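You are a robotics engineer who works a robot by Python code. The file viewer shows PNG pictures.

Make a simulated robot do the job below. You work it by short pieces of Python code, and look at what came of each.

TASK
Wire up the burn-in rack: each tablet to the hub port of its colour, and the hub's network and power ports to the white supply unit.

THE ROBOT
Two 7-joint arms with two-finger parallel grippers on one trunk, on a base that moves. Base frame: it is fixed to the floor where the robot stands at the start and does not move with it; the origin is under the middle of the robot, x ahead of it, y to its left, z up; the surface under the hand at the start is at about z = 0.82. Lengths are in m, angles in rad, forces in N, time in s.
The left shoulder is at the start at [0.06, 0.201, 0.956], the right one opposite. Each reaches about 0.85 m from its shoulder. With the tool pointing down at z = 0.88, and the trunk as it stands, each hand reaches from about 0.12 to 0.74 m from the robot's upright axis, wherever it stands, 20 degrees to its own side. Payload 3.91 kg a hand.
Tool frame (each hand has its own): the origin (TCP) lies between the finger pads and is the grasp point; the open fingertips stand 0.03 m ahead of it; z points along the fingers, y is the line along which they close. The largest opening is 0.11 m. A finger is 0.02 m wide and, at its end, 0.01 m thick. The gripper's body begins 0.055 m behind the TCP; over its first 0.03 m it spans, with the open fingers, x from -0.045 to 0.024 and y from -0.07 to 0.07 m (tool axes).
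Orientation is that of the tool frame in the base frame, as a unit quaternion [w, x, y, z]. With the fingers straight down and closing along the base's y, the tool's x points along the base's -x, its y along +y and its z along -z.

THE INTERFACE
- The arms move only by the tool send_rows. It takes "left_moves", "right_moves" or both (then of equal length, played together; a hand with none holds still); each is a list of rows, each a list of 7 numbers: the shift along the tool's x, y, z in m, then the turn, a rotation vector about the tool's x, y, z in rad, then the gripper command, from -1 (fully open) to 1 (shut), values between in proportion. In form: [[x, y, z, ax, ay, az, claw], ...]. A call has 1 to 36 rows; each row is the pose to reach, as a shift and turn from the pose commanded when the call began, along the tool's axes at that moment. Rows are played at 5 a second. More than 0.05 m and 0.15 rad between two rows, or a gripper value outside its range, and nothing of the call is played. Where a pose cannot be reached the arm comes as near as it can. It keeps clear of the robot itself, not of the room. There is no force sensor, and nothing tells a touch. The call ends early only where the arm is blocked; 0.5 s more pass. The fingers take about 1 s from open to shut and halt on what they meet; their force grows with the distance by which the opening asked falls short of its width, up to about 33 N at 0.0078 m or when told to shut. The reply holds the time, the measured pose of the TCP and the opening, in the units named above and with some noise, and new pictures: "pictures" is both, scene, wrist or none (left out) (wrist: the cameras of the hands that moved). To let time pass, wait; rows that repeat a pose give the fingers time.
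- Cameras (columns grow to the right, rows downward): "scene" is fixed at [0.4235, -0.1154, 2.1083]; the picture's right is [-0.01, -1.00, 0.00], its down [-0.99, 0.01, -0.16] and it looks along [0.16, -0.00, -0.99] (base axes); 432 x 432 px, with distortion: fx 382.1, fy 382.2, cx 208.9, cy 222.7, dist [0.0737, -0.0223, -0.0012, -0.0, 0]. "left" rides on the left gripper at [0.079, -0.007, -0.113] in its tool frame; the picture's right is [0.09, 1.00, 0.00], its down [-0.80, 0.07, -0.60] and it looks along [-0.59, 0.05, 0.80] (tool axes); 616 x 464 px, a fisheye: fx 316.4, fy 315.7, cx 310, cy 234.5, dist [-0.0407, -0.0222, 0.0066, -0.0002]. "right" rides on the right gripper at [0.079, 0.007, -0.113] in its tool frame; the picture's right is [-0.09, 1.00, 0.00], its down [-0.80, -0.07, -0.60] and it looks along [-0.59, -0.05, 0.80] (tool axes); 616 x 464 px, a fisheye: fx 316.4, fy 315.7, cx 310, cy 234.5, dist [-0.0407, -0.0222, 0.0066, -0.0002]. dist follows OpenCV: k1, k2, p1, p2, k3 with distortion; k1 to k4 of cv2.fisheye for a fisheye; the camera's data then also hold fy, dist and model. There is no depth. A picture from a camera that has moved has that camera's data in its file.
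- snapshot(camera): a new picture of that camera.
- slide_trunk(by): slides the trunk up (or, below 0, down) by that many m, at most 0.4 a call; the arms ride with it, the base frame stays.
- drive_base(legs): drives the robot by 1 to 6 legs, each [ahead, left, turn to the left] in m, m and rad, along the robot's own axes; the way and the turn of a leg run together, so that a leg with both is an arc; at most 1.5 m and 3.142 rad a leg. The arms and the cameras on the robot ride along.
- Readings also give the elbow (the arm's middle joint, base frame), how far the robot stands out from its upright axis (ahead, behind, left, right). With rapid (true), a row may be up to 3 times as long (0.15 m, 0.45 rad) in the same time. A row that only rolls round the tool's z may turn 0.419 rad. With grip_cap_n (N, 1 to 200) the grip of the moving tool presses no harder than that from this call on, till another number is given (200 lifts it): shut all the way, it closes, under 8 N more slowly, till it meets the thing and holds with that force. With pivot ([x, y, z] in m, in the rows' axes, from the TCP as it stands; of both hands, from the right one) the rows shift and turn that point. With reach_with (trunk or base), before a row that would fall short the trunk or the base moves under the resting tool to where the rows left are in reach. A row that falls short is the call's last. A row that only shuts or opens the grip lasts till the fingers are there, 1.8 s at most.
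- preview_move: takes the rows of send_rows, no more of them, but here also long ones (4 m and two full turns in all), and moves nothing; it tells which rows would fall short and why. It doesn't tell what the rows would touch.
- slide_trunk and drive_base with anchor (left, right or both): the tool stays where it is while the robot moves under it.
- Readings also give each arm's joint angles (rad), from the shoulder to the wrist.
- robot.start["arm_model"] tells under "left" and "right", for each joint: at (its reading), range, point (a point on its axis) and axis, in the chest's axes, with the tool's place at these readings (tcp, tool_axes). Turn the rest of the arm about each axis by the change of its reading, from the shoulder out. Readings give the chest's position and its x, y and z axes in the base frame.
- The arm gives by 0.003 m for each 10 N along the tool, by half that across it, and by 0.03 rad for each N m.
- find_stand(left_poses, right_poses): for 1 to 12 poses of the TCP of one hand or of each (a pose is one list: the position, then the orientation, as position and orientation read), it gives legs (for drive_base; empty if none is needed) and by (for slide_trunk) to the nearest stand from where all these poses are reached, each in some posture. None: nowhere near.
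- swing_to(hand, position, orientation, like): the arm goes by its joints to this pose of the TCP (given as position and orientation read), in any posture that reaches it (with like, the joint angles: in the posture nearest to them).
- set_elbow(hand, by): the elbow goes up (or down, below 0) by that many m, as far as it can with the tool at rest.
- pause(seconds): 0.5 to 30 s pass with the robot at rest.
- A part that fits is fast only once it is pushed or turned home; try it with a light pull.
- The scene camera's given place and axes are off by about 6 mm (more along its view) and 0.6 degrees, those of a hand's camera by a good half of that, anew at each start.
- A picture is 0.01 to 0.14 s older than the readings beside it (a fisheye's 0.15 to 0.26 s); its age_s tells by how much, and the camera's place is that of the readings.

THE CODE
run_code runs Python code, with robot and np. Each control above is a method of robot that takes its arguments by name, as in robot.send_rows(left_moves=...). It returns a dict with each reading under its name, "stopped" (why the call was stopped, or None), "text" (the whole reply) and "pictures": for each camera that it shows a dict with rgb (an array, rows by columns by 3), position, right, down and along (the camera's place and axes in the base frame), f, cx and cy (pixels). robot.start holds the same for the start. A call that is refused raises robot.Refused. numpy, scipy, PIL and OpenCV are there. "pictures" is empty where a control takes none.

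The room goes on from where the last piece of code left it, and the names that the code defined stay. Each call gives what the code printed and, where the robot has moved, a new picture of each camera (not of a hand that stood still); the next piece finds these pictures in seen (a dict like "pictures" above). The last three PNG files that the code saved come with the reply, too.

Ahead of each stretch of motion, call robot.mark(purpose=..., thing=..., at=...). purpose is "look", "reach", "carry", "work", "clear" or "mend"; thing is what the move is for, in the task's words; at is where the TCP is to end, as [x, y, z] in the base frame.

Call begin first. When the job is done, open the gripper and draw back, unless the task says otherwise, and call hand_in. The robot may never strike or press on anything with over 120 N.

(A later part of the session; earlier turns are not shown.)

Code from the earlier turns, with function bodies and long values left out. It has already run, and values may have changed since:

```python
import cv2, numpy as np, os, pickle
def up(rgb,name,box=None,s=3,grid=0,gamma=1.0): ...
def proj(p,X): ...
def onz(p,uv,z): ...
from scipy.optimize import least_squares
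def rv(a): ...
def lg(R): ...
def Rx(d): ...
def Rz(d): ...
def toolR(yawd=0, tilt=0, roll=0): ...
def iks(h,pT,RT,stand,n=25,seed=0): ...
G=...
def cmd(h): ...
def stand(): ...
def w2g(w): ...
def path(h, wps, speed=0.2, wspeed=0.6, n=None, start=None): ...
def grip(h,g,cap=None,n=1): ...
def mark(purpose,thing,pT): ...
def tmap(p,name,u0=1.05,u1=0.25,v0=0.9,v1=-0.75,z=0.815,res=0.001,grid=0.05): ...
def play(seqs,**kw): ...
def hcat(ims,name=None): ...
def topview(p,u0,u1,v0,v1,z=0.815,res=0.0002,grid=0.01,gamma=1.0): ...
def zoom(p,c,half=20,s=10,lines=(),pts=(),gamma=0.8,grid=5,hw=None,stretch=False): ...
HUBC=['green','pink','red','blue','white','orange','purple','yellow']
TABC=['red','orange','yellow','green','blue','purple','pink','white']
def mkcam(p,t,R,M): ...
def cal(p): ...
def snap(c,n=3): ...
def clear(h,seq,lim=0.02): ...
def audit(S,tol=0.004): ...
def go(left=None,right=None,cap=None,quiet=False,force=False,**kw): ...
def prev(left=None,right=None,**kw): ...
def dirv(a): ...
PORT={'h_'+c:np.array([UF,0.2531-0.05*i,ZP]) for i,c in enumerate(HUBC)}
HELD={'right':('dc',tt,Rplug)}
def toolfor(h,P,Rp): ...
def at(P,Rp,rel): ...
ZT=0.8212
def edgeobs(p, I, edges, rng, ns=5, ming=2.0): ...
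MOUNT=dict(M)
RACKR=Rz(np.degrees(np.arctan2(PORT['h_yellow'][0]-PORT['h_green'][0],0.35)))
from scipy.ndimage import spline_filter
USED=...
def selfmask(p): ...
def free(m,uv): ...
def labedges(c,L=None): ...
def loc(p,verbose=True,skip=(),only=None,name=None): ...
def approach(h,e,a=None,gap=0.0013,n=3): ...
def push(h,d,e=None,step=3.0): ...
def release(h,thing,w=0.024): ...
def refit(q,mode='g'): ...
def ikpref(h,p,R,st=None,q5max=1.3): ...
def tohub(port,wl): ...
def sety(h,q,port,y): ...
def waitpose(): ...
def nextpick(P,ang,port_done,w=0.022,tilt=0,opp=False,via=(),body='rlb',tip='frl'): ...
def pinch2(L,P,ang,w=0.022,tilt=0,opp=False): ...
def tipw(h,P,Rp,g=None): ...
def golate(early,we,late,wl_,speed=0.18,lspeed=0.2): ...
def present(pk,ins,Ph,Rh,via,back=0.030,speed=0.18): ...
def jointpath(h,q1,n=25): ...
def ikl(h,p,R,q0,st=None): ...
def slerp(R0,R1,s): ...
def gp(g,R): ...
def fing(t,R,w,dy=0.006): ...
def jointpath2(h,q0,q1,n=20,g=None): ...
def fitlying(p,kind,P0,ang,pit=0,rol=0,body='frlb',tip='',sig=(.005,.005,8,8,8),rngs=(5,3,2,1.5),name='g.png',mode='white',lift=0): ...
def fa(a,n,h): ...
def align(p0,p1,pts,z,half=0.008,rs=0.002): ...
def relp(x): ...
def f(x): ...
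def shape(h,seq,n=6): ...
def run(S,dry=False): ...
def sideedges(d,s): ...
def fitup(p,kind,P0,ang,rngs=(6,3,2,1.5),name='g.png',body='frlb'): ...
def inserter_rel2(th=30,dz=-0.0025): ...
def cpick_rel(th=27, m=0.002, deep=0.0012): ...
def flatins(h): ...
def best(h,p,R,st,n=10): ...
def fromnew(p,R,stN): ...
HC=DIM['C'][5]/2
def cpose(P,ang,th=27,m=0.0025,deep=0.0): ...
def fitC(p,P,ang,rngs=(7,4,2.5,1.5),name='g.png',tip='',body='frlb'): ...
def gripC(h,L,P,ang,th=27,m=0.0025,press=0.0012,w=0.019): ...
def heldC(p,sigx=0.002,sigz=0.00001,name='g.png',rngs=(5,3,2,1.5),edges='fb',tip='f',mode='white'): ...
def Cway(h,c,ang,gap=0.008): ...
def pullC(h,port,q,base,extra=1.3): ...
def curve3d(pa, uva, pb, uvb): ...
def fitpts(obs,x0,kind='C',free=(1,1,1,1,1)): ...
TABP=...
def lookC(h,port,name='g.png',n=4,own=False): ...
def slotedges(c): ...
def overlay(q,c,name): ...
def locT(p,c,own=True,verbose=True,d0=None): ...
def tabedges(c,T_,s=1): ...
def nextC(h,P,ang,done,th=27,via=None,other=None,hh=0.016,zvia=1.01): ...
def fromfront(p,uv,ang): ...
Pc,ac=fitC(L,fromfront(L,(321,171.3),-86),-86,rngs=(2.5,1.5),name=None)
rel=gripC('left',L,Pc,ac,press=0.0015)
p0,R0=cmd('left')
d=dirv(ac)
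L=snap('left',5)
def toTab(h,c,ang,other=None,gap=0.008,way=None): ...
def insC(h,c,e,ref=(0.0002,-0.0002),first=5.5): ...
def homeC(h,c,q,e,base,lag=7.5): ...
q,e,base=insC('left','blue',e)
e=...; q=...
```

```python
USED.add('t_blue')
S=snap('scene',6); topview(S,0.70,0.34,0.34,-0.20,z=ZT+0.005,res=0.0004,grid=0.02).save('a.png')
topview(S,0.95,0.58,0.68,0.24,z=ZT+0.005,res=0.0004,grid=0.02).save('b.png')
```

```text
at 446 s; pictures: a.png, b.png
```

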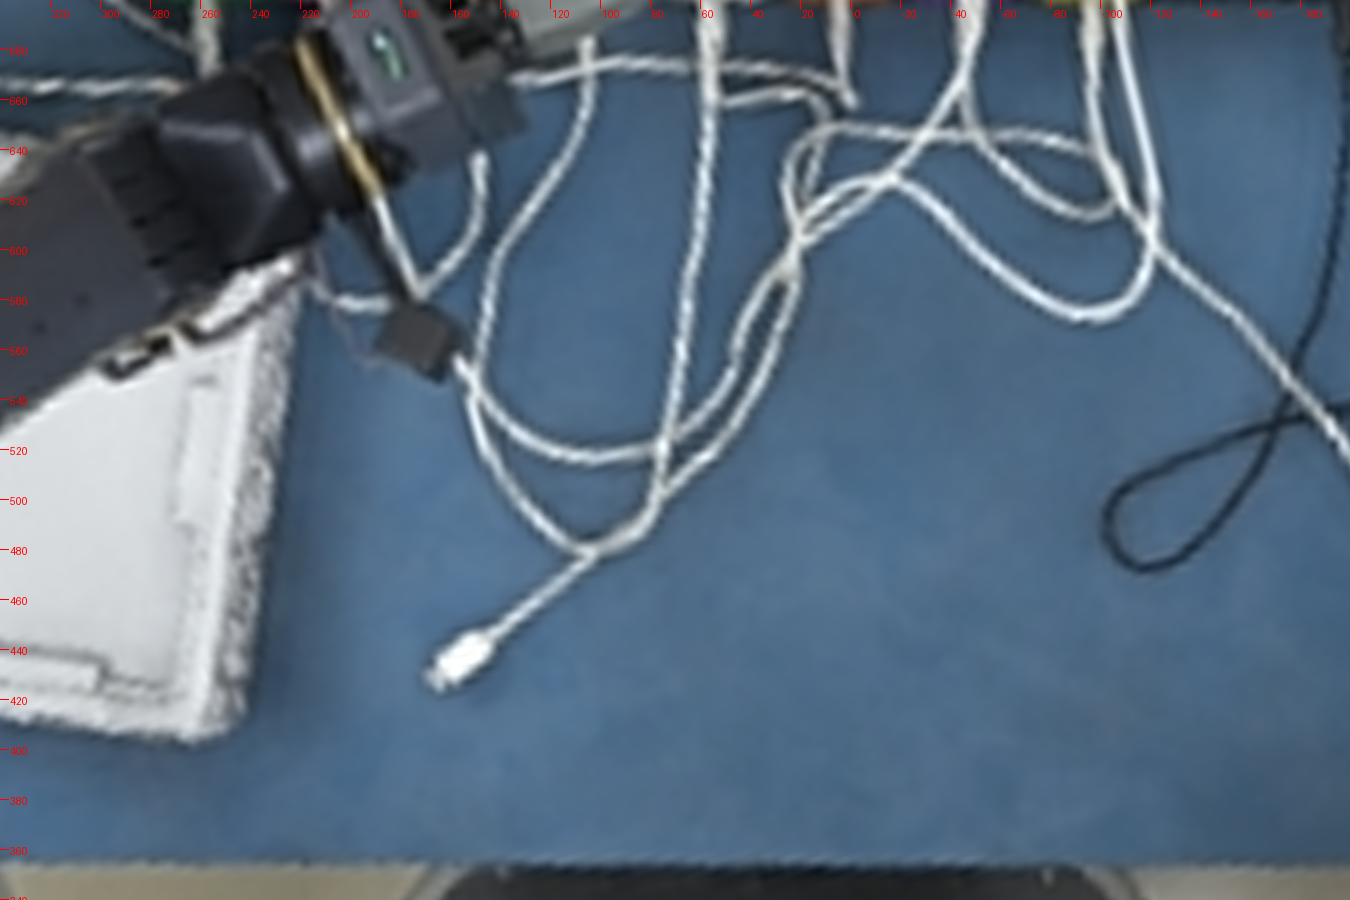

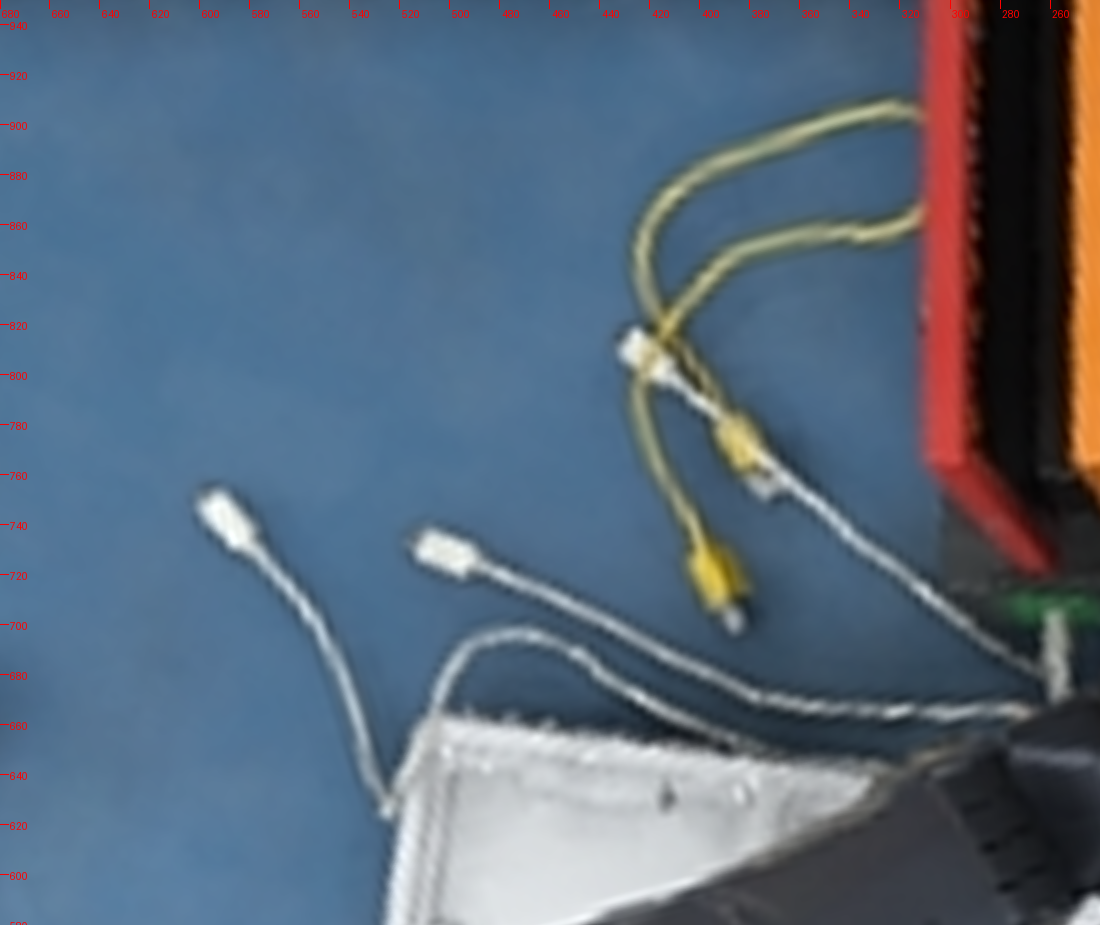

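```python
Pc=np.array([0.4255,0.169]); ac=128
for th in (42,36):
    pg,Rg=cpose(Pc,ac,th)
    for h in ('left','right'):
        o=iks(h,pg,Rg,stand(),n=16); print(th,h,[(round(m,2),np.round(q_,1),np.round(el,2)) for m,q_,el in o[:2]])
    print(clear('left',[(pg,Rg,.6)],0.04))
th=40; pg,Rg=cpose(Pc,ac,th); p0,R0=cmd('left'); w0=(p0-0.035*R0[:,2]+[-0.006,0,0],R0)
via=[(np.array([0.55,0.14,1.04]),toolR(35,30,-35)),(pg+[0.02,-0.01,0.12],toolR(105,36))]
prev(left=[w0]+via+[(pg+[0,0,0.016],Rg)],wspeed=0.68)
```

```text
42 left [(np.float64(0.44), array([-1. ,  1.4, -0.7,  1.7,  0.2,  1.1,  2.6]), array([0.36, 0.  , 1.26])), (np.float64(0.28), array([-0.9,  1.3, -0.6,  1.7,  0. ,  1.1,  2.7]), array([0.39, 0.03, 1.28]))]
42 right [(np.float64(0.86), array([-0.2,  1.2,  0.2,  1.7,  0.3,  0.6, -2.1]), array([ 0.48, -0.15,  1.25])), (np.float64(0.86), array([-0.2,  1.2,  0.3,  1.7,  0.2,  0.6, -2.1]), array([ 0.48, -0.15,  1.25]))]
{'finger-table': (np.float64(0.0), 0), 'body-table': (np.float64(33.3), 0)}
36 left [(np.float64(0.44), array([-1. ,  1.3, -0.7,  1.8,  0.2,  1. ,  2.6]), array([0.36, 0.02, 1.29])), (np.float64(0.3), array([-0.9,  1.3, -0.6,  1.8,  0. ,  1. ,  2.7]), array([0.38, 0.04, 1.3 ]))]
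36 right [(np.float64(0.89), array([-0.2,  1.2,  0.2,  1.8,  0.1,  0.5, -1.9]), array([ 0.48, -0.14,  1.27])), (np.float64(0.89), array([-0.2,  1.2,  0.2,  1.8,  0.1,  0.5, -1.9]), array([ 0.48, -0.14,  1.27]))]
{'finger-table': (np.float64(0.0), 0)}
25 rows: every row is in reach  left {'finger-tablets': (np.float64(8.7), 0), 'body-tablets': (np.float64(16.4), 0), 'finger-table': (np.float64(16.0), 24)}
at 446 s; pictures: scene
```

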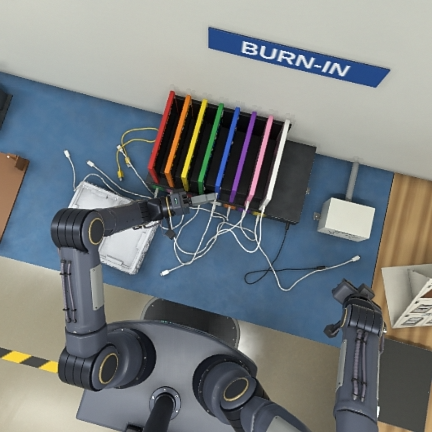

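```python
L,Pc2,ac2=nextC('left',Pc,ac,'blue',th=40,via=via)
up(L['rgb'],'b.png',s=2,grid=50)
```

```text
clear:  left {'finger-tablets': (np.float64(8.7), 0), 'body-tablets': (np.float64(16.4), 0), 'finger-table': (np.float64(16.0), 24)}
left t=453.4 p [0.4489 0.1393 0.8663] err mm [ 1.1 -1.2 -0.3] deg [ 0.09 -0.06  0.05] w 0.0224 elb [0.42 0.1  1.31] q [-0.69  1.17 -0.34  1.74  2.88 -1.11 -0.18]
fit [  0.4253   0.1694   0.8244 129.524 ] sd [0.0002 0.0002 0.     0.7636] n 20 edge res {'0.0': 0.06, '0.1': -0.17, '0.2': -0.22, '0.3': 0.09}
at 453 s; pictures: scene, left, a.png, b.png
```

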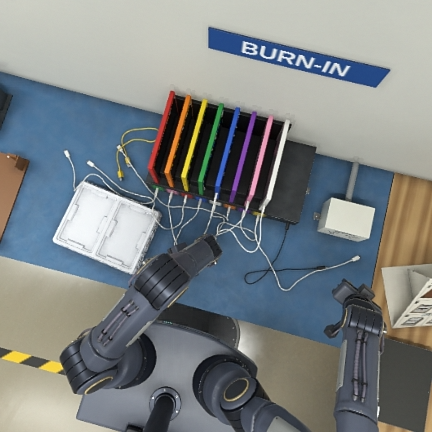

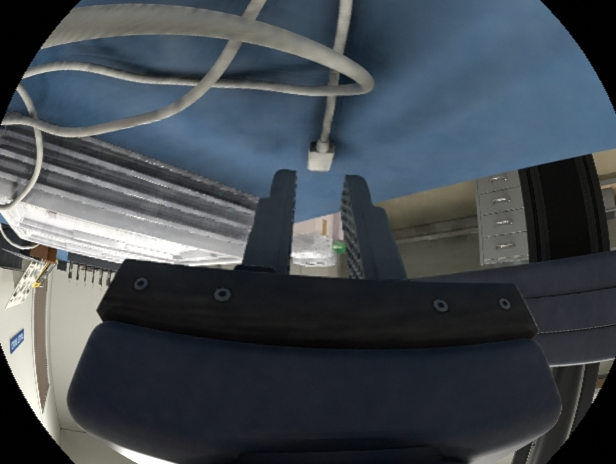

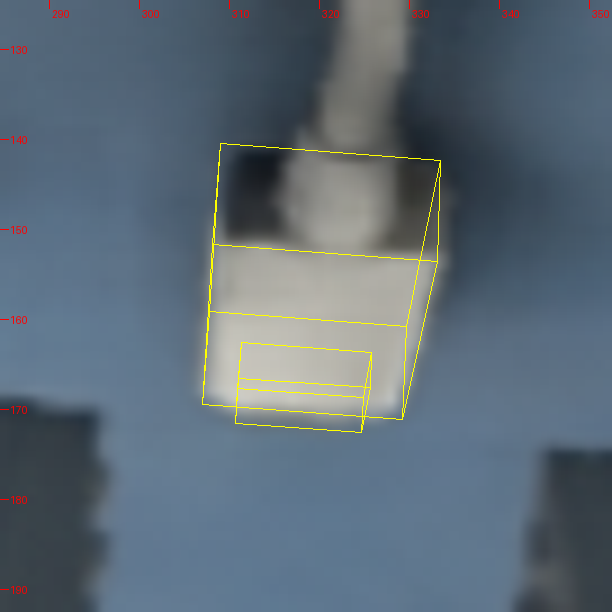

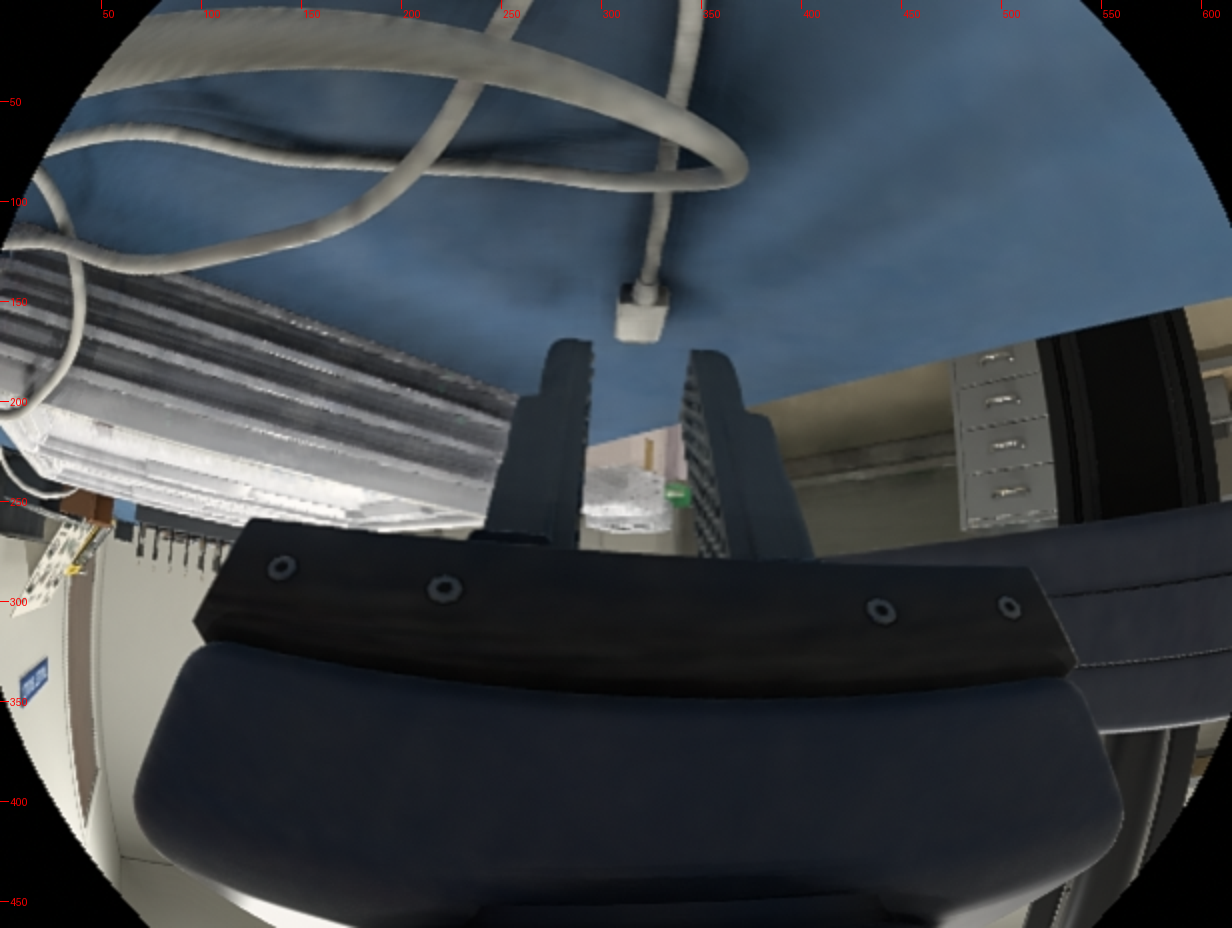

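```python
Pc,ac=Pc2,ac2
rel=gripC('left',L,Pc,ac,th=40,press=0.002)
L=snap('left',5); x=heldC(L,name='a.png',tip=''); print(HELD['left'][1],L['T'][0]-L['cmd'][0])
wl=Cway('left','purple',ac,0.010)
run({'left':shape('left',path('left',wl,speed=0.2,wspeed=0.68),3)},True)
```

```text
left t=455.0 p [0.4479 0.1399 0.8492] err mm [ 0.1 -2.2  0.2] deg [0.21 0.18 0.25] w 0.0112 elb [0.43 0.11 1.29] q [-0.63  1.2  -0.28  1.73  2.83 -1.1  -0.12]
fit [ 0.001 -0.   ] sd [0.0001 0.    ] n 10 edge res {'0.0': -0.07, '0.1': -0.24}
[-0.0116 -0.      0.0439] [ 0.0003 -0.0008  0.0002]
25 rows: every row is in reach  left {'finger-table': (np.float64(2.7), 0), 'finger-tablets': (np.float64(17.7), 24)}
at 455 s; pictures: scene, left, a.png
```

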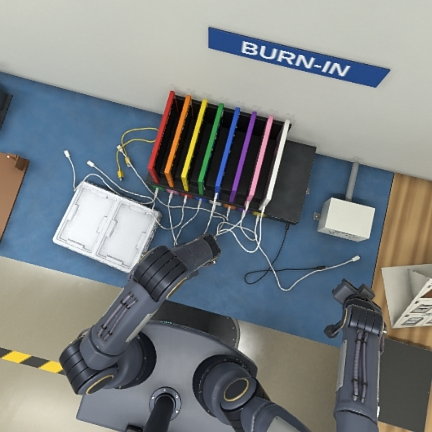

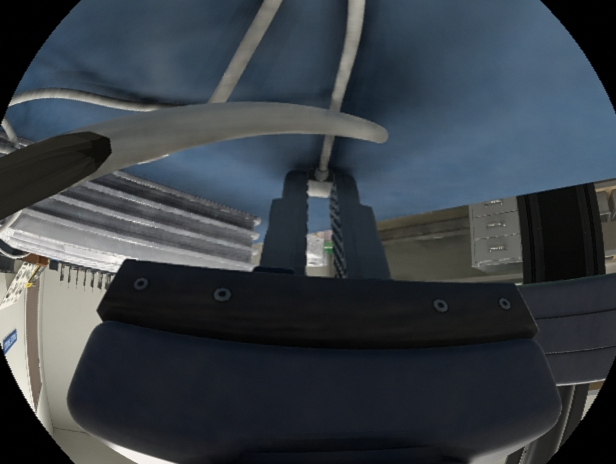

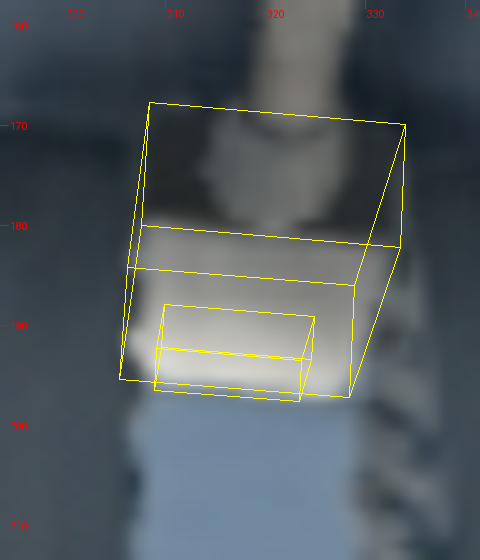

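```python
p0,R0=cmd('left'); t0=p0+R0@HELD['left'][1]; T=PORT['t_purple']
W=lambda P,yw,rl:tipw('left',P,Rz(yw)@Rx(rl))
way=[W(t0+[0,0,0.06],ac,90),W(t0+[0.01,-0.01,0.14],ac*0.93,90),W((0.54,0.07,1.03),ac*0.45,65),W(T+[-0.06,0,0.035],8,10),tipw('left',T-[0.010,0,0],RACKR)]
q,e,a=toTab('left','purple',ac,way=way); print(q['res'])
```

```text
left {'finger-table': (np.float64(2.5), 0), 'finger-tablets': (np.float64(17.7), 26)}
left t=460.7 p [0.6599 0.03   0.9659] err mm [-0.3 -1.   0.7] deg [0.14 0.26 0.25] w 0.0112 elb [0.48 0.32 1.24] q [ 0.11  1.11  0.13  1.88 -0.91 -1.12  1.38]
  pic 253 tip-port mm [-10.76  -0.4    1.1 ] deg [-0.26  1.05  0.15] tool-cmd [-0.8 -0.5  1.7]
{'Lw0': -0.3, 'Lo0': -0.8, 'Lo1': 0.3, 'Lo2': -0.2, 'Lo3': 0.1, 'Lp0': -0.6, 'Lp1': 0.5, 'Lp2': 0.1, 'Lp3': -0.6, 'Ly0': 0.0, 'Ly1': -0.1, 'Ly2': -0.3, 'Ly3': 0.5, 'n0': 0.1, 'n3': -0.2, 'n5': -0.0, 'n6': -0.4, 't0': 0.1, 't3': -1.1, 't4': 3.0, 't5': -0.0, 's2': 0.1}
at 461 s; pictures: scene, left, a.png
```

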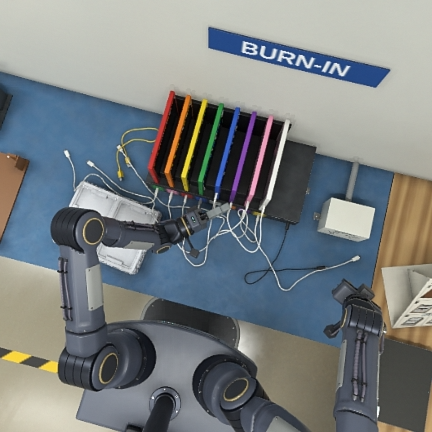

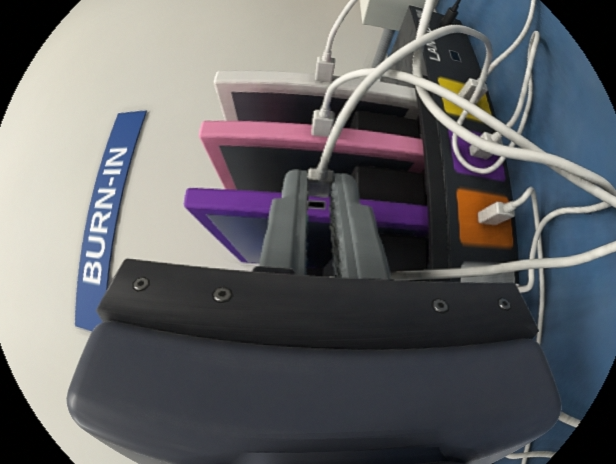

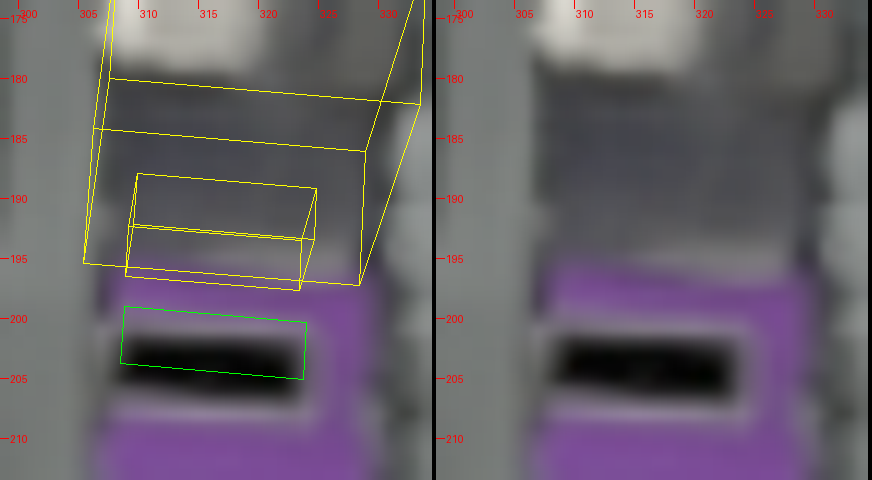

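```python
def locT(p,c,own=True,verbose=True,d0=None):
    cal(p); t,R=p['T']; m=selfmask(p); A=p['rgb'].astype(float); I=spline_filter(A.max(2)); Is=spline_filter(1.0*(A.max(2)-A.min(2))+0.35*A.max(2)); Ig=spline_filter(A.mean(2))
    d=np.zeros(6) if d0 is None else np.array(d0,float); s=1 if p['cam']=='left' else -1
    def cam(d):
        tt=t+d[:3]*1e-3; RR=rv(d[3:]*1e-2)@R; q=mkcam(p,tt,RR,MOUNT[p['cam']]); q['T']=(tt,RR); return q
    i=TABC.index(c); nb=[TABC[j] for j in (i+s,) if 0<=j<8]
    ok=lambda X:(X-p['position'])[0]/np.linalg.norm(X-p['position'])>0.45
    for it,rng in enumerate((7,4,2.5,1.8)):
        q=cam(d)
        E=[(e,0.6,'L%s%d'%(k[0],j),0) for k in HUBC for j,e in enumerate(labedges(k))]+[(e,0.6,'n%d'%j,int(k!='white')) for k in nb for j,e in enumerate(tabedges(k,TABP,s)) if j not in(1,2)]+[(e,0.35,'t%d'%j,int(c!='white')) for j,e in enumerate(tabedges(c,TABP,s)) if j not in(1,2)]
        E=[x for x in E if ok(x[0][0]) and free(m,proj(q,[x[0][0],(x[0][0]+x[0][1])/2,x[0][1]]))]
        if own and it>0: E+=[(e,0.2,'s%d'%j,2) for j,e in enumerate(slotedges(c)) if own is True or j in own]
        W=np.array([x[1] for x in E]); N=[x[2] for x in E]; O=[]
        for ch,II in enumerate((I,Is,Ig)):
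            idx=[k for k,x in enumerate(E) if x[3]==ch]
            if idx: O+=[(idx[o[0]],*o[1:]) for o in edgeobs(q,II,[E[k][0] for k in idx],rng,3,ming=4)]
        E=[x[0] for x in E]; K=np.array([o[0] for o in O])
        EX=np.array([E[k][0]+s_*(E[k][1]-E[k][0]) for k,s_,_,_,_ in O]); EU=np.array([o[2] for o in O]); EN=np.array([o[3] for o in O])
        res=lambda d:np.r_[d[:3]/2,d[3:]/0.3,((proj(cam(d),EX)-EU)*EN).sum(1)/W[K]]
        d=least_squares(res,d,loss='soft_l1',f_scale=2).x
    q=cam(d); r=res(d)[6:]*W[K]; q['d']=d; q['pts']=[]; q['E']=E; q['res']={N[k]:round(float(np.median(r[K==k])),1) for k in sorted(set(K))}
    if verbose: print('  locT',p['id'],'tool-cmd',np.round((q['T'][0]-p['cmd'][0])*1e3,2),np.round(np.degrees(lg(q['T'][1]@p['cmd'][1].T)),2),q['res'])
    return q
for i,c,o in ((231,'pink',True),(245,'blue',True),(249,'blue',False),(253,'purple',True),(253,'purple',False)): q=locT(G.pics[i],c,own=o)
loc(G.pics[253])
q,e,a=lookC('left','t_purple',own=True,name='a.png'); overlay(q,'purple','b.png')
```

```text
locT 231 tool-cmd [-1.75 -1.35  2.25] [ 0.68  0.09 -0.24] {'Lo0': -0.9, 'Lp0': 0.2, 'Lp1': -0.2, 'Lp2': -0.0, 'Lp3': 0.0, 'Ly0': -0.4, 'Ly1': -0.0, 'Ly2': -0.7, 'Ly3': 0.1, 'n0': -0.8, 'n3': -0.4, 'n4': -0.6, 'n5': -0.1, 'n6': -0.3, 't0': 0.4, 't3': -0.0, 't4': -0.1, 't5': 0.1, 't6': -0.1, 's0': 0.2, 's1': 0.2, 's2': 0.5, 's3': 0.3}
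  locT 245 tool-cmd [ 1.14 -0.49  1.2 ] [ 0.31 -0.01 -0.18] {'Lb0': -0.6, 'Lw0': 0.3, 'Lw1': -0.2, 'Lw2': -0.4, 'Lw3': -0.0, 'Lo0': -0.5, 'Lo1': -0.1, 'Lo2': -0.3, 'Lo3': -0.1, 'Lp0': -0.1, 'Lp1': -0.1, 'Lp2': 0.1, 'Lp3': -0.1, 'Ly0': -0.0, 'Ly1': -0.0, 'Ly2': -0.1, 'Ly3': -0.2, 'n0': -0.5, 'n3': -0.3, 'n4': 0.0, 'n5': 0.0, 'n6': 0.1, 't0': 0.2, 't3': 0.2, 't4': 0.1, 't5': -0.0, 't6': -0.2, 's0': 0.3, 's1': 0.4, 's2': 0.7, 's3': 0.7}
  locT 249 tool-cmd [ 0.63 -0.88  0.14] [-0.08  0.01 -0.12] {'Lb0': -0.9, 'Lb1': 0.2, 'Lw0': -0.0, 'Lw1': 0.0, 'Lw2': -0.0, 'Lw3': -0.4, 'Lo0': -0.4, 'Lo1': 0.1, 'Lo2': -0.0, 'Lo3': -0.2, 'Lp0': -0.0, 'Lp1': -0.1, 'Lp2': 0.2, 'Lp3': -0.1, 'Ly2': -0.2, 'n0': -0.9, 'n3': -0.6, 'n4': -0.7, 'n5': 0.6, 'n6': 0.6, 't0': 0.5, 't3': 0.3, 't4': 0.1, 't5': -0.1, 't6': -0.4}
  locT 253 tool-cmd [-2.33 -1.49  0.96] [0.07 0.18 0.4 ] {'Lw0': 0.8, 'Lo0': -0.9, 'Lo1': -0.2, 'Lo2': -0.4, 'Lo3': -0.2, 'Lp0': 0.5, 'Lp1': 0.9, 'Lp2': 0.3, 'Lp3': -0.0, 'Ly0': -0.5, 'Ly1': -0.3, 'Ly2': 0.0, 'Ly3': 0.0, 'n0': 0.7, 'n3': 0.4, 'n4': 0.5, 'n5': -0.6, 'n6': -0.6, 't0': 1.0, 't3': -0.2, 't4': 0.1, 't5': -0.2, 's0': 0.0, 's1': 0.6, 's2': 0.4, 's3': 0.5}
  locT 253 tool-cmd [-2.   -1.12  0.97] [0.02 0.24 0.2 ] {'Lw0': 0.5, 'Lo0': -1.1, 'Lo1': -0.3, 'Lo2': -0.3, 'Lo3': -0.1, 'Lp0': 0.5, 'Lp1': 0.9, 'Lp2': 0.5, 'Lp3': -0.0, 'Ly0': -0.3, 'Ly1': -0.2, 'Ly2': 0.0, 'Ly3': -0.0, 'n0': 0.6, 'n3': 0.3, 'n4': 0.1, 'n5': -0.5, 'n6': -0.5, 't0': 0.6, 't3': -0.5, 't4': -0.3, 't5': -0.0}
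loc 253 left tool-cmd [-2.78 -1.16  1.37] [0.07 0.18 0.23] {'lanh': 0.1} edges 34 med 0.25
  pic 254 tip-port mm [-12.17  -1.17   0.81] deg [0.08 0.19 0.38] tool-cmd [-2.3 -1.5  1. ]
at 461 s; pictures: a.png, b.png
```

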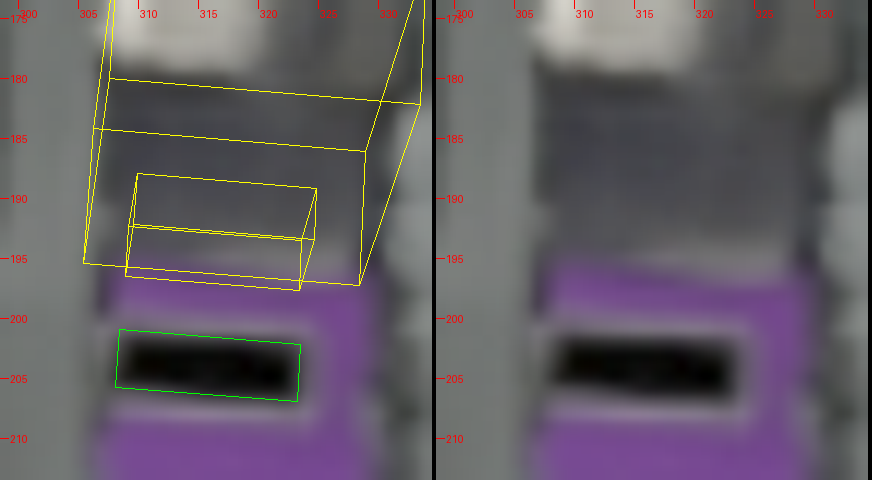

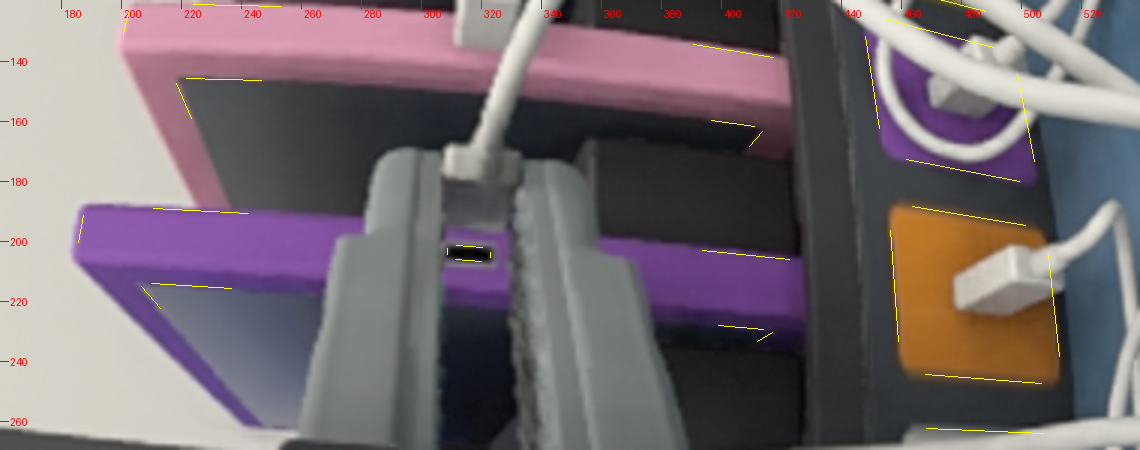

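```python
import inspect
q,e,base=insC('left','purple',e)
```

```text
pic 255 tip-port mm [-2.99 -0.11 -0.12] deg [0.05 0.4  0.24] tool-cmd [-3.3 -1.7  1.2]
  pic 256 tip-port mm [ 2.56  0.4  -0.79] deg [ 0.12  0.34 -0.16] tool-cmd [-6.  -1.2  0.6]
at 463 s; pictures: scene, left, a.png, b.png
```

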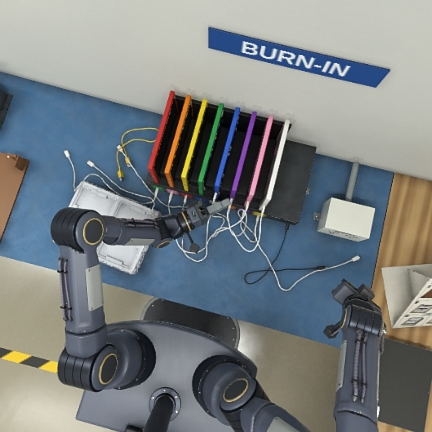

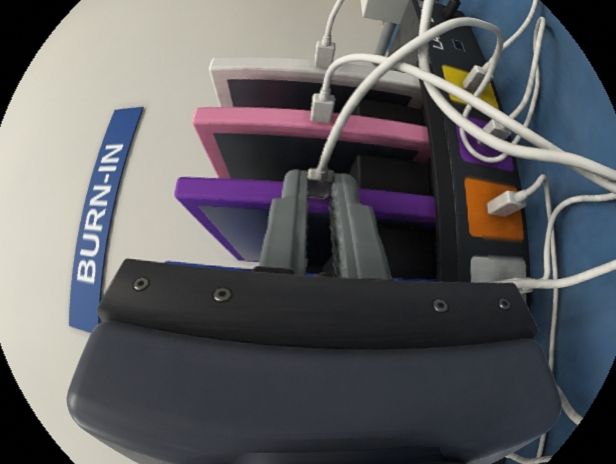

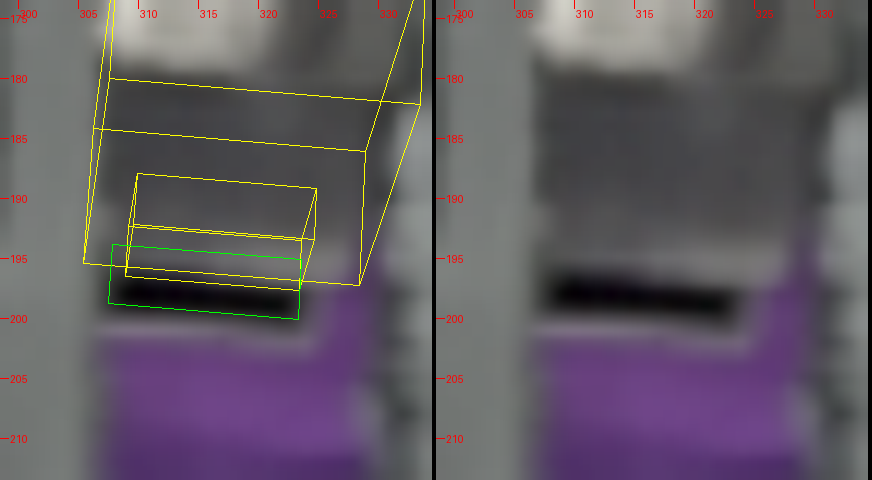

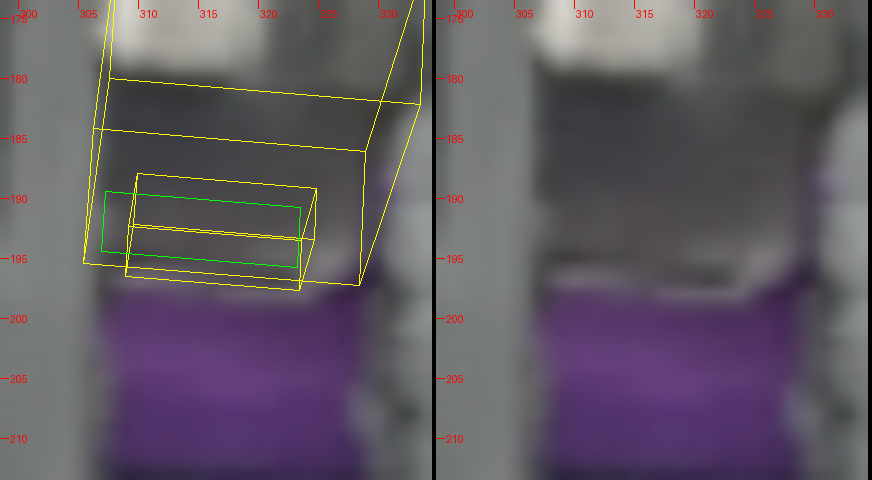

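```python
q,e,ok=homeC('left','purple',q,e,base); print(ok)
```

```text
pic 257 tip-port mm [ 8.01  0.07 -0.45] deg [-0.19  0.28 -0.99] tool-cmd [-8.9 -1.   0.7]
  pic 258 tip-port mm [ 7.84  0.1  -0.6 ] deg [-0.16  0.33 -0.54] tool-cmd [-2.3 -1.3  0.6]
True
at 465 s; pictures: scene, left, c.png
```

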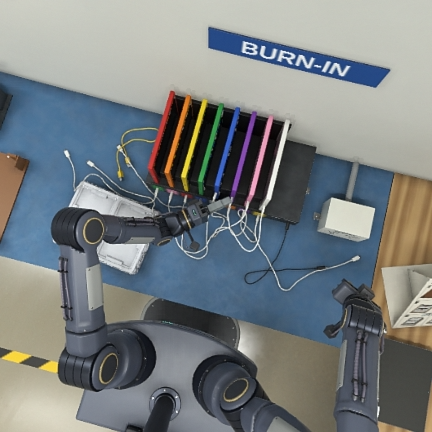

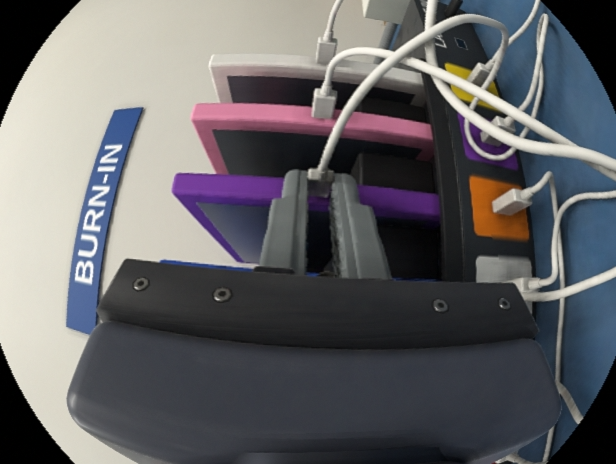

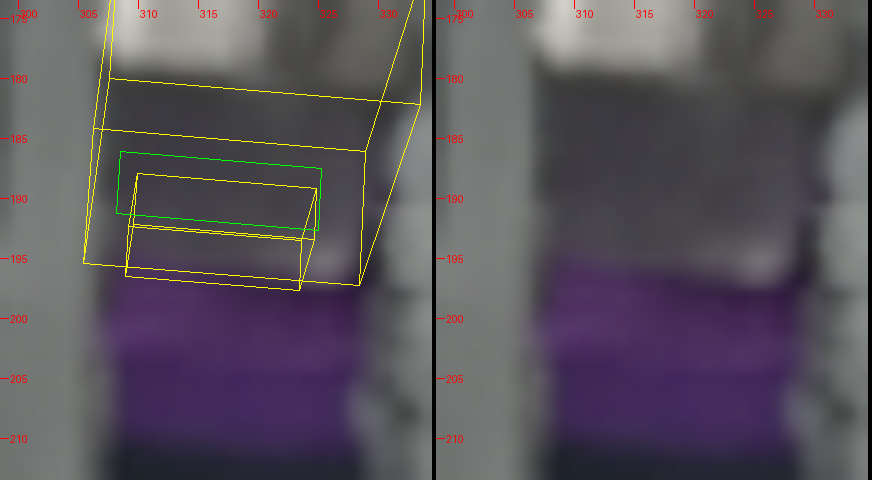

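```python
USED.add('t_purple')
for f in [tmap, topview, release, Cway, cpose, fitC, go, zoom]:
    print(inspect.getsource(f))
S=snap('scene',8)
```

```text
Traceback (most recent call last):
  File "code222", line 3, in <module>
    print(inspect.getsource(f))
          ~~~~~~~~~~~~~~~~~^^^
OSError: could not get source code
at 465 s; pictures: none, as the robot has not moved
```

```python
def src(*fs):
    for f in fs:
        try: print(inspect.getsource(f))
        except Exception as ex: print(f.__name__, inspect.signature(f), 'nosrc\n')
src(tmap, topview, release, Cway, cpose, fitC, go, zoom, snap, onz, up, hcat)
S=snap('scene',8)
```

```text
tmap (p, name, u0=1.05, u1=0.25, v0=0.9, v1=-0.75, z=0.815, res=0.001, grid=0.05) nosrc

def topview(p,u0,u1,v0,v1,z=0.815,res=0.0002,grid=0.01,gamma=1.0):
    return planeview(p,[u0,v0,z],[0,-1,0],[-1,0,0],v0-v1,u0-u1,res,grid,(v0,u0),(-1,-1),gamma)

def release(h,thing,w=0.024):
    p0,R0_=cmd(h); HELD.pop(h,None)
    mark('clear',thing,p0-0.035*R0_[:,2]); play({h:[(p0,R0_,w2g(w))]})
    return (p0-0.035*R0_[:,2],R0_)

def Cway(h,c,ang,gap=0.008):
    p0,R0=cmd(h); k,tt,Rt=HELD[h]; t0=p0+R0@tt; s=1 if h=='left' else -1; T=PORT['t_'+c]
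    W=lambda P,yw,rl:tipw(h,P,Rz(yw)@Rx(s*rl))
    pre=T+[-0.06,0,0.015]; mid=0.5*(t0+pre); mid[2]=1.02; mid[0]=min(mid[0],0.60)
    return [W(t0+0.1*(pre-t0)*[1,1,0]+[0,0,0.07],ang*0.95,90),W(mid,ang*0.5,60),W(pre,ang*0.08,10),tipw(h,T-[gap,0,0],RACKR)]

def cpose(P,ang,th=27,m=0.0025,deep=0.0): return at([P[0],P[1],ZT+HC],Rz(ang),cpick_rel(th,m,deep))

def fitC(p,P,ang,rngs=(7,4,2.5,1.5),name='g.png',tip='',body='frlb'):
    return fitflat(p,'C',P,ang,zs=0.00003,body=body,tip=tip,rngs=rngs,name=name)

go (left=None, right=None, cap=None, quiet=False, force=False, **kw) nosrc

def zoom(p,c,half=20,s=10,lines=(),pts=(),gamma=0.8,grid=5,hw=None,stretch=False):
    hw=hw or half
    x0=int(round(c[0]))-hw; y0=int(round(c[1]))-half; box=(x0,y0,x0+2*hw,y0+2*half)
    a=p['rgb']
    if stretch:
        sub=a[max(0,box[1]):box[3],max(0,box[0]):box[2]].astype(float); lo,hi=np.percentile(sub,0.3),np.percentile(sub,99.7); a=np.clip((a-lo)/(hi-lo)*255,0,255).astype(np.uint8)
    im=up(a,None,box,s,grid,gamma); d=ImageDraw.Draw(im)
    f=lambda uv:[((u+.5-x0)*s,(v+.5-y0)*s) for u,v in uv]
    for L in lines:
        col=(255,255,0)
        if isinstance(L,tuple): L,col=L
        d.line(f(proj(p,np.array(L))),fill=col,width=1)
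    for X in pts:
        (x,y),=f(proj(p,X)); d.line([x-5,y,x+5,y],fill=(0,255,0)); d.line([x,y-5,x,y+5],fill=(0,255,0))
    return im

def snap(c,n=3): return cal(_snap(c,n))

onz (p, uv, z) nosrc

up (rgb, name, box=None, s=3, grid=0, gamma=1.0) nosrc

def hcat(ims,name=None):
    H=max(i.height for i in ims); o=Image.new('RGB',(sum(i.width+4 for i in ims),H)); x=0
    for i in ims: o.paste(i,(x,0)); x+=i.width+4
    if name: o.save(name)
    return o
at 465 s; pictures: none, as the robot has not moved
```

```python
topview(S,0.95,0.55,0.70,0.20,z=ZT+0.004,res=0.0005,grid=0.02,gamma=0.9).save('a.png')
topview(S,0.85,0.35,0.35,-0.55,z=ZT+0.004,res=0.0008,grid=0.05,gamma=0.9).save('b.png')
```

```text
at 465 s; pictures: a.png, b.png
```

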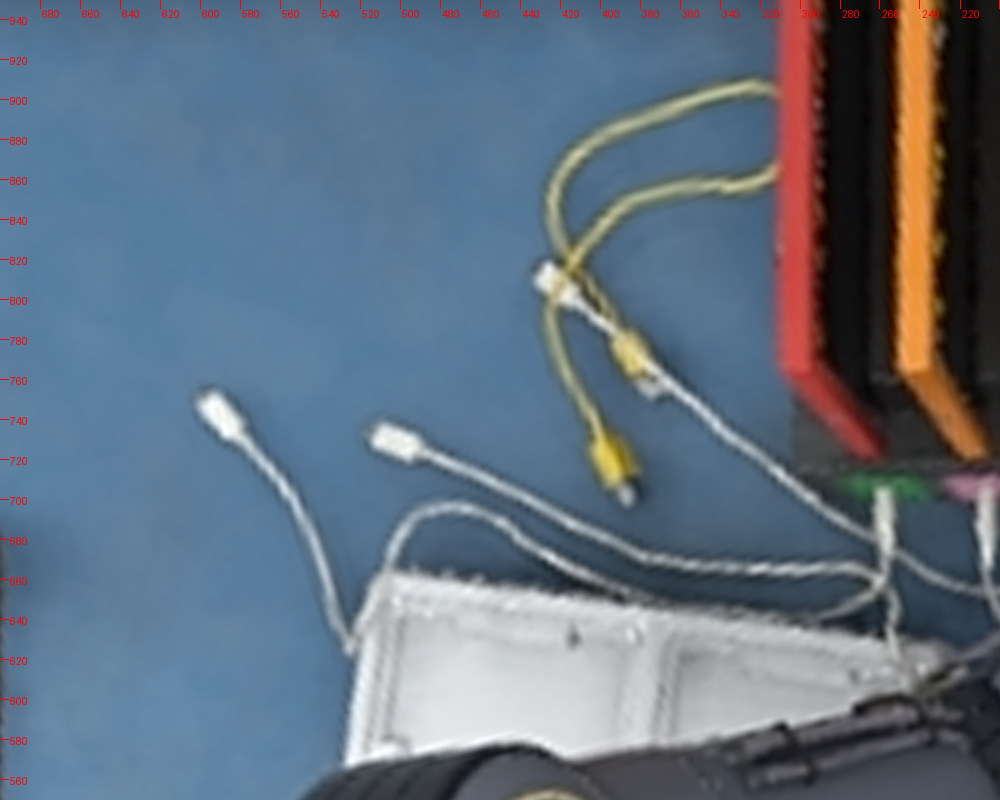

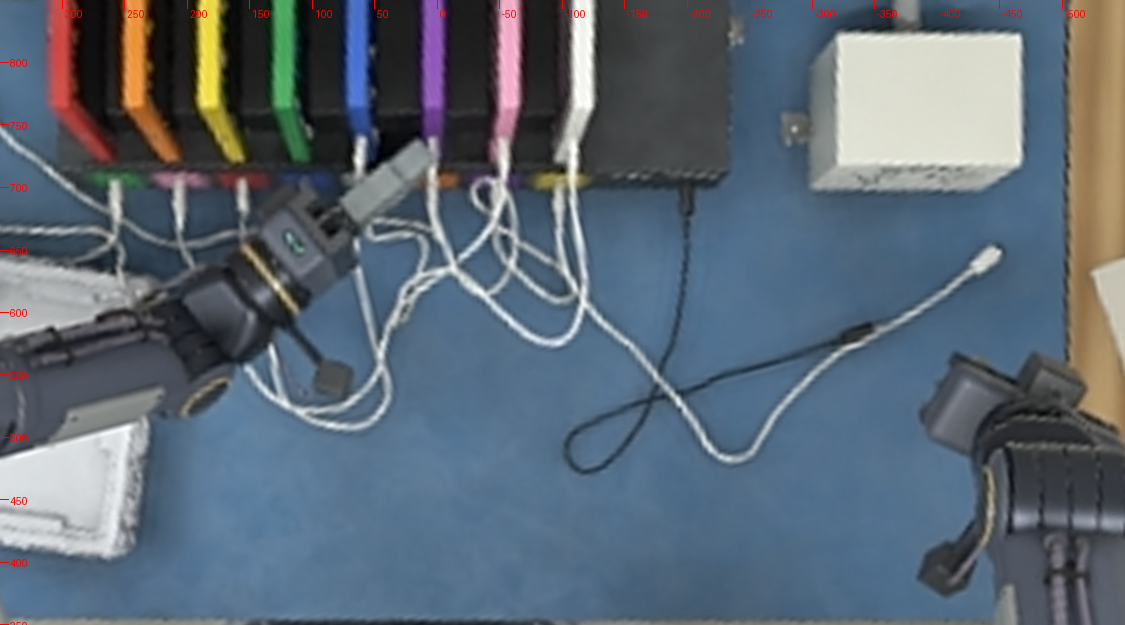

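```python
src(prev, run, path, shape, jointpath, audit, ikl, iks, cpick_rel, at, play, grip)
h='left'; P=np.array([0.7574,0.605,ZT+HC]); ang=37
pg,Rg=cpose(P,ang,27); p0,R0=cmd(h); print(p0,pg)
print(np.round(R0,2),np.round(Rg,2))
```

```text
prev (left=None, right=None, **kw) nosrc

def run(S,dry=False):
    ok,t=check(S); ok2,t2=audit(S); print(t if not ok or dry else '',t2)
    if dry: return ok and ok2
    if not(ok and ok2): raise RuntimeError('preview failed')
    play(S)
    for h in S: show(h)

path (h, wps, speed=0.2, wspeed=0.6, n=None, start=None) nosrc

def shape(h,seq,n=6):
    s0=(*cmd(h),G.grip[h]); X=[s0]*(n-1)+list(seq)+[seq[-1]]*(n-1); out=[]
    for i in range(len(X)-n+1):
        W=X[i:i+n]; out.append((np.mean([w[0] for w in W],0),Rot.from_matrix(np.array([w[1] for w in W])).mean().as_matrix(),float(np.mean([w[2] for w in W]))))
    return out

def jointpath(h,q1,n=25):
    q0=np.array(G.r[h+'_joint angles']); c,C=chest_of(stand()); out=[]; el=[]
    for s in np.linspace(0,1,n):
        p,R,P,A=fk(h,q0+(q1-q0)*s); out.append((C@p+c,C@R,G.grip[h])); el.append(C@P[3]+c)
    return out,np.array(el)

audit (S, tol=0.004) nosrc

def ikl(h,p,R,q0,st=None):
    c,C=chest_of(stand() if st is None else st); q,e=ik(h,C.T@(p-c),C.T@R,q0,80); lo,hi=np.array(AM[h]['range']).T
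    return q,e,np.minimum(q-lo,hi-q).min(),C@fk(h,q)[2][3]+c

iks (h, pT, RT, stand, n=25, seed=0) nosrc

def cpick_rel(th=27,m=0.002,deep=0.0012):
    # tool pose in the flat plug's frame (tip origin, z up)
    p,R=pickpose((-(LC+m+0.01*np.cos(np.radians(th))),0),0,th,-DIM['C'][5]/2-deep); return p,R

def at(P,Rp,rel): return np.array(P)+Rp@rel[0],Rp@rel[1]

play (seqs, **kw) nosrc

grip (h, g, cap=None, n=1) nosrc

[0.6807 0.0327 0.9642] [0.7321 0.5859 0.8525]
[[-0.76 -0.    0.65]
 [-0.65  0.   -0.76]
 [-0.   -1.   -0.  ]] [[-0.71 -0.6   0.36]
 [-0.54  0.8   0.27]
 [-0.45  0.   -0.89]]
at 465 s; pictures: none, as the robot has not moved
```

```python
w=[(p0-0.035*R0[:,2]+[-0.006,0,0],R0)]
p1=w[0][0]; m=0.5*(p1+pg); m[2]=1.03; m[0]=0.60
via=[(np.array([0.61,0.13,1.0]),slerp(R0,Rg,0.15)),(np.array([0.63,0.36,1.02]),slerp(R0,Rg,0.55)),(pg+[0,0,0.09],slerp(R0,Rg,0.92))]
S={h:path(h,w+via+[(pg+[0,0,0.016],Rg,w2g(0.022))],wspeed=0.68)}
print(len(S[h]),run(S,dry=True))
qq=np.array(G.r['left_joint angles'])
for s in S[h][::2]:
    qq,ee,mg,el=ikl(h,s[0],s[1],qq); print(np.round(s[0],3),np.round(qq,2),np.round(ee,4),round(mg,2),np.round(el,2))
```

```text
21 rows: every row is in reach  left {'finger-tablets': (np.float64(6.0), 0), 'finger-table': (np.float64(16.0), 20)}
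21 True
[0.672 0.04  0.964] [ 0.14  1.12  0.13  1.83 -0.96 -1.1   1.44] 0.0 0.83 [0.48 0.33 1.24]
[0.63  0.086 0.975] [ 0.19  0.96  0.07  2.03 -0.98 -1.09  1.4 ] 0.0 0.62 [0.45 0.35 1.28]
[0.61  0.146 1.003] [ 0.2   0.69 -0.01  2.16 -1.07 -0.9   1.51] 0.0001 0.49 [0.38 0.37 1.35]
[0.614 0.218 1.012] [ 0.24  0.51 -0.08  2.12 -1.33 -0.69  1.74] 0.0 0.53 [0.34 0.38 1.38]
[0.621 0.293 1.018] [ 0.26  0.42 -0.17  2.01 -1.72 -0.57  2.08] 0.0001 0.64 [0.31 0.38 1.39]
[0.631 0.365 1.02 ] [ 0.21  0.41 -0.31  1.87 -2.1  -0.54  2.4 ] 0.0 0.61 [0.3  0.37 1.4 ]
[0.657 0.444 1.012] [ 0.19  0.51 -0.45  1.63 -2.32 -0.6   2.58] 0.0 0.42 [0.34 0.37 1.38]
[0.697 0.524 0.991] [ 0.23  0.71 -0.56  1.32 -2.43 -0.68  2.7 ] 0.0 0.31 [0.39 0.37 1.34]
[0.727 0.578 0.961] [ 0.25  0.9  -0.66  1.06 -2.51 -0.7   2.81] 0.0001 0.19 [0.43 0.37 1.29]
[0.732 0.586 0.913] [ 0.22  1.03 -0.74  1.04 -2.55 -0.59  2.89] 0.0 0.11 [0.46 0.36 1.26]
[0.732 0.586 0.868] [ 0.22  1.13 -0.77  1.02 -2.56 -0.5   2.93] 0.0 0.08 [0.47 0.35 1.23]
at 465 s; pictures: scene
```

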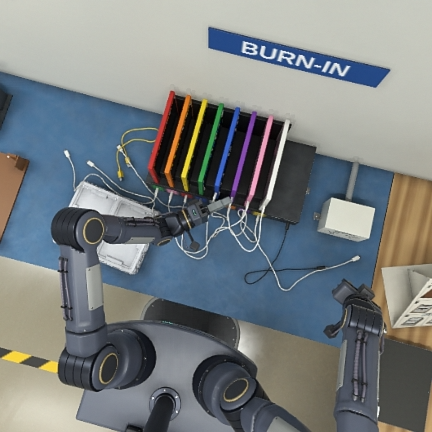

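```python
L,P,ang=nextC(h,P,ang,'purple',th=27,via=via); print(P,ang)
```

```text
clear:  left {'finger-tablets': (np.float64(6.0), 0), 'finger-table': (np.float64(16.0), 20)}
left t=470.8 p [0.7302 0.5855 0.8685] err mm [-1.8 -0.4  0. ] deg [-0.16 -0.17  0.24] w 0.0226 elb [0.48 0.33 1.22] q [ 0.15  1.18 -0.94  1.05 -2.28 -0.55  2.78]
fit [ 0.7536  0.607   0.8245 43.1727] sd [0.0002 0.0002 0.     0.6616] n 20 edge res {'0.0': 0.15, '0.1': -0.13, '0.2': -0.1, '0.3': 0.16}
[0.7536 0.607  0.8245] 43.17270219255904
at 471 s; pictures: scene, left, a.png
```

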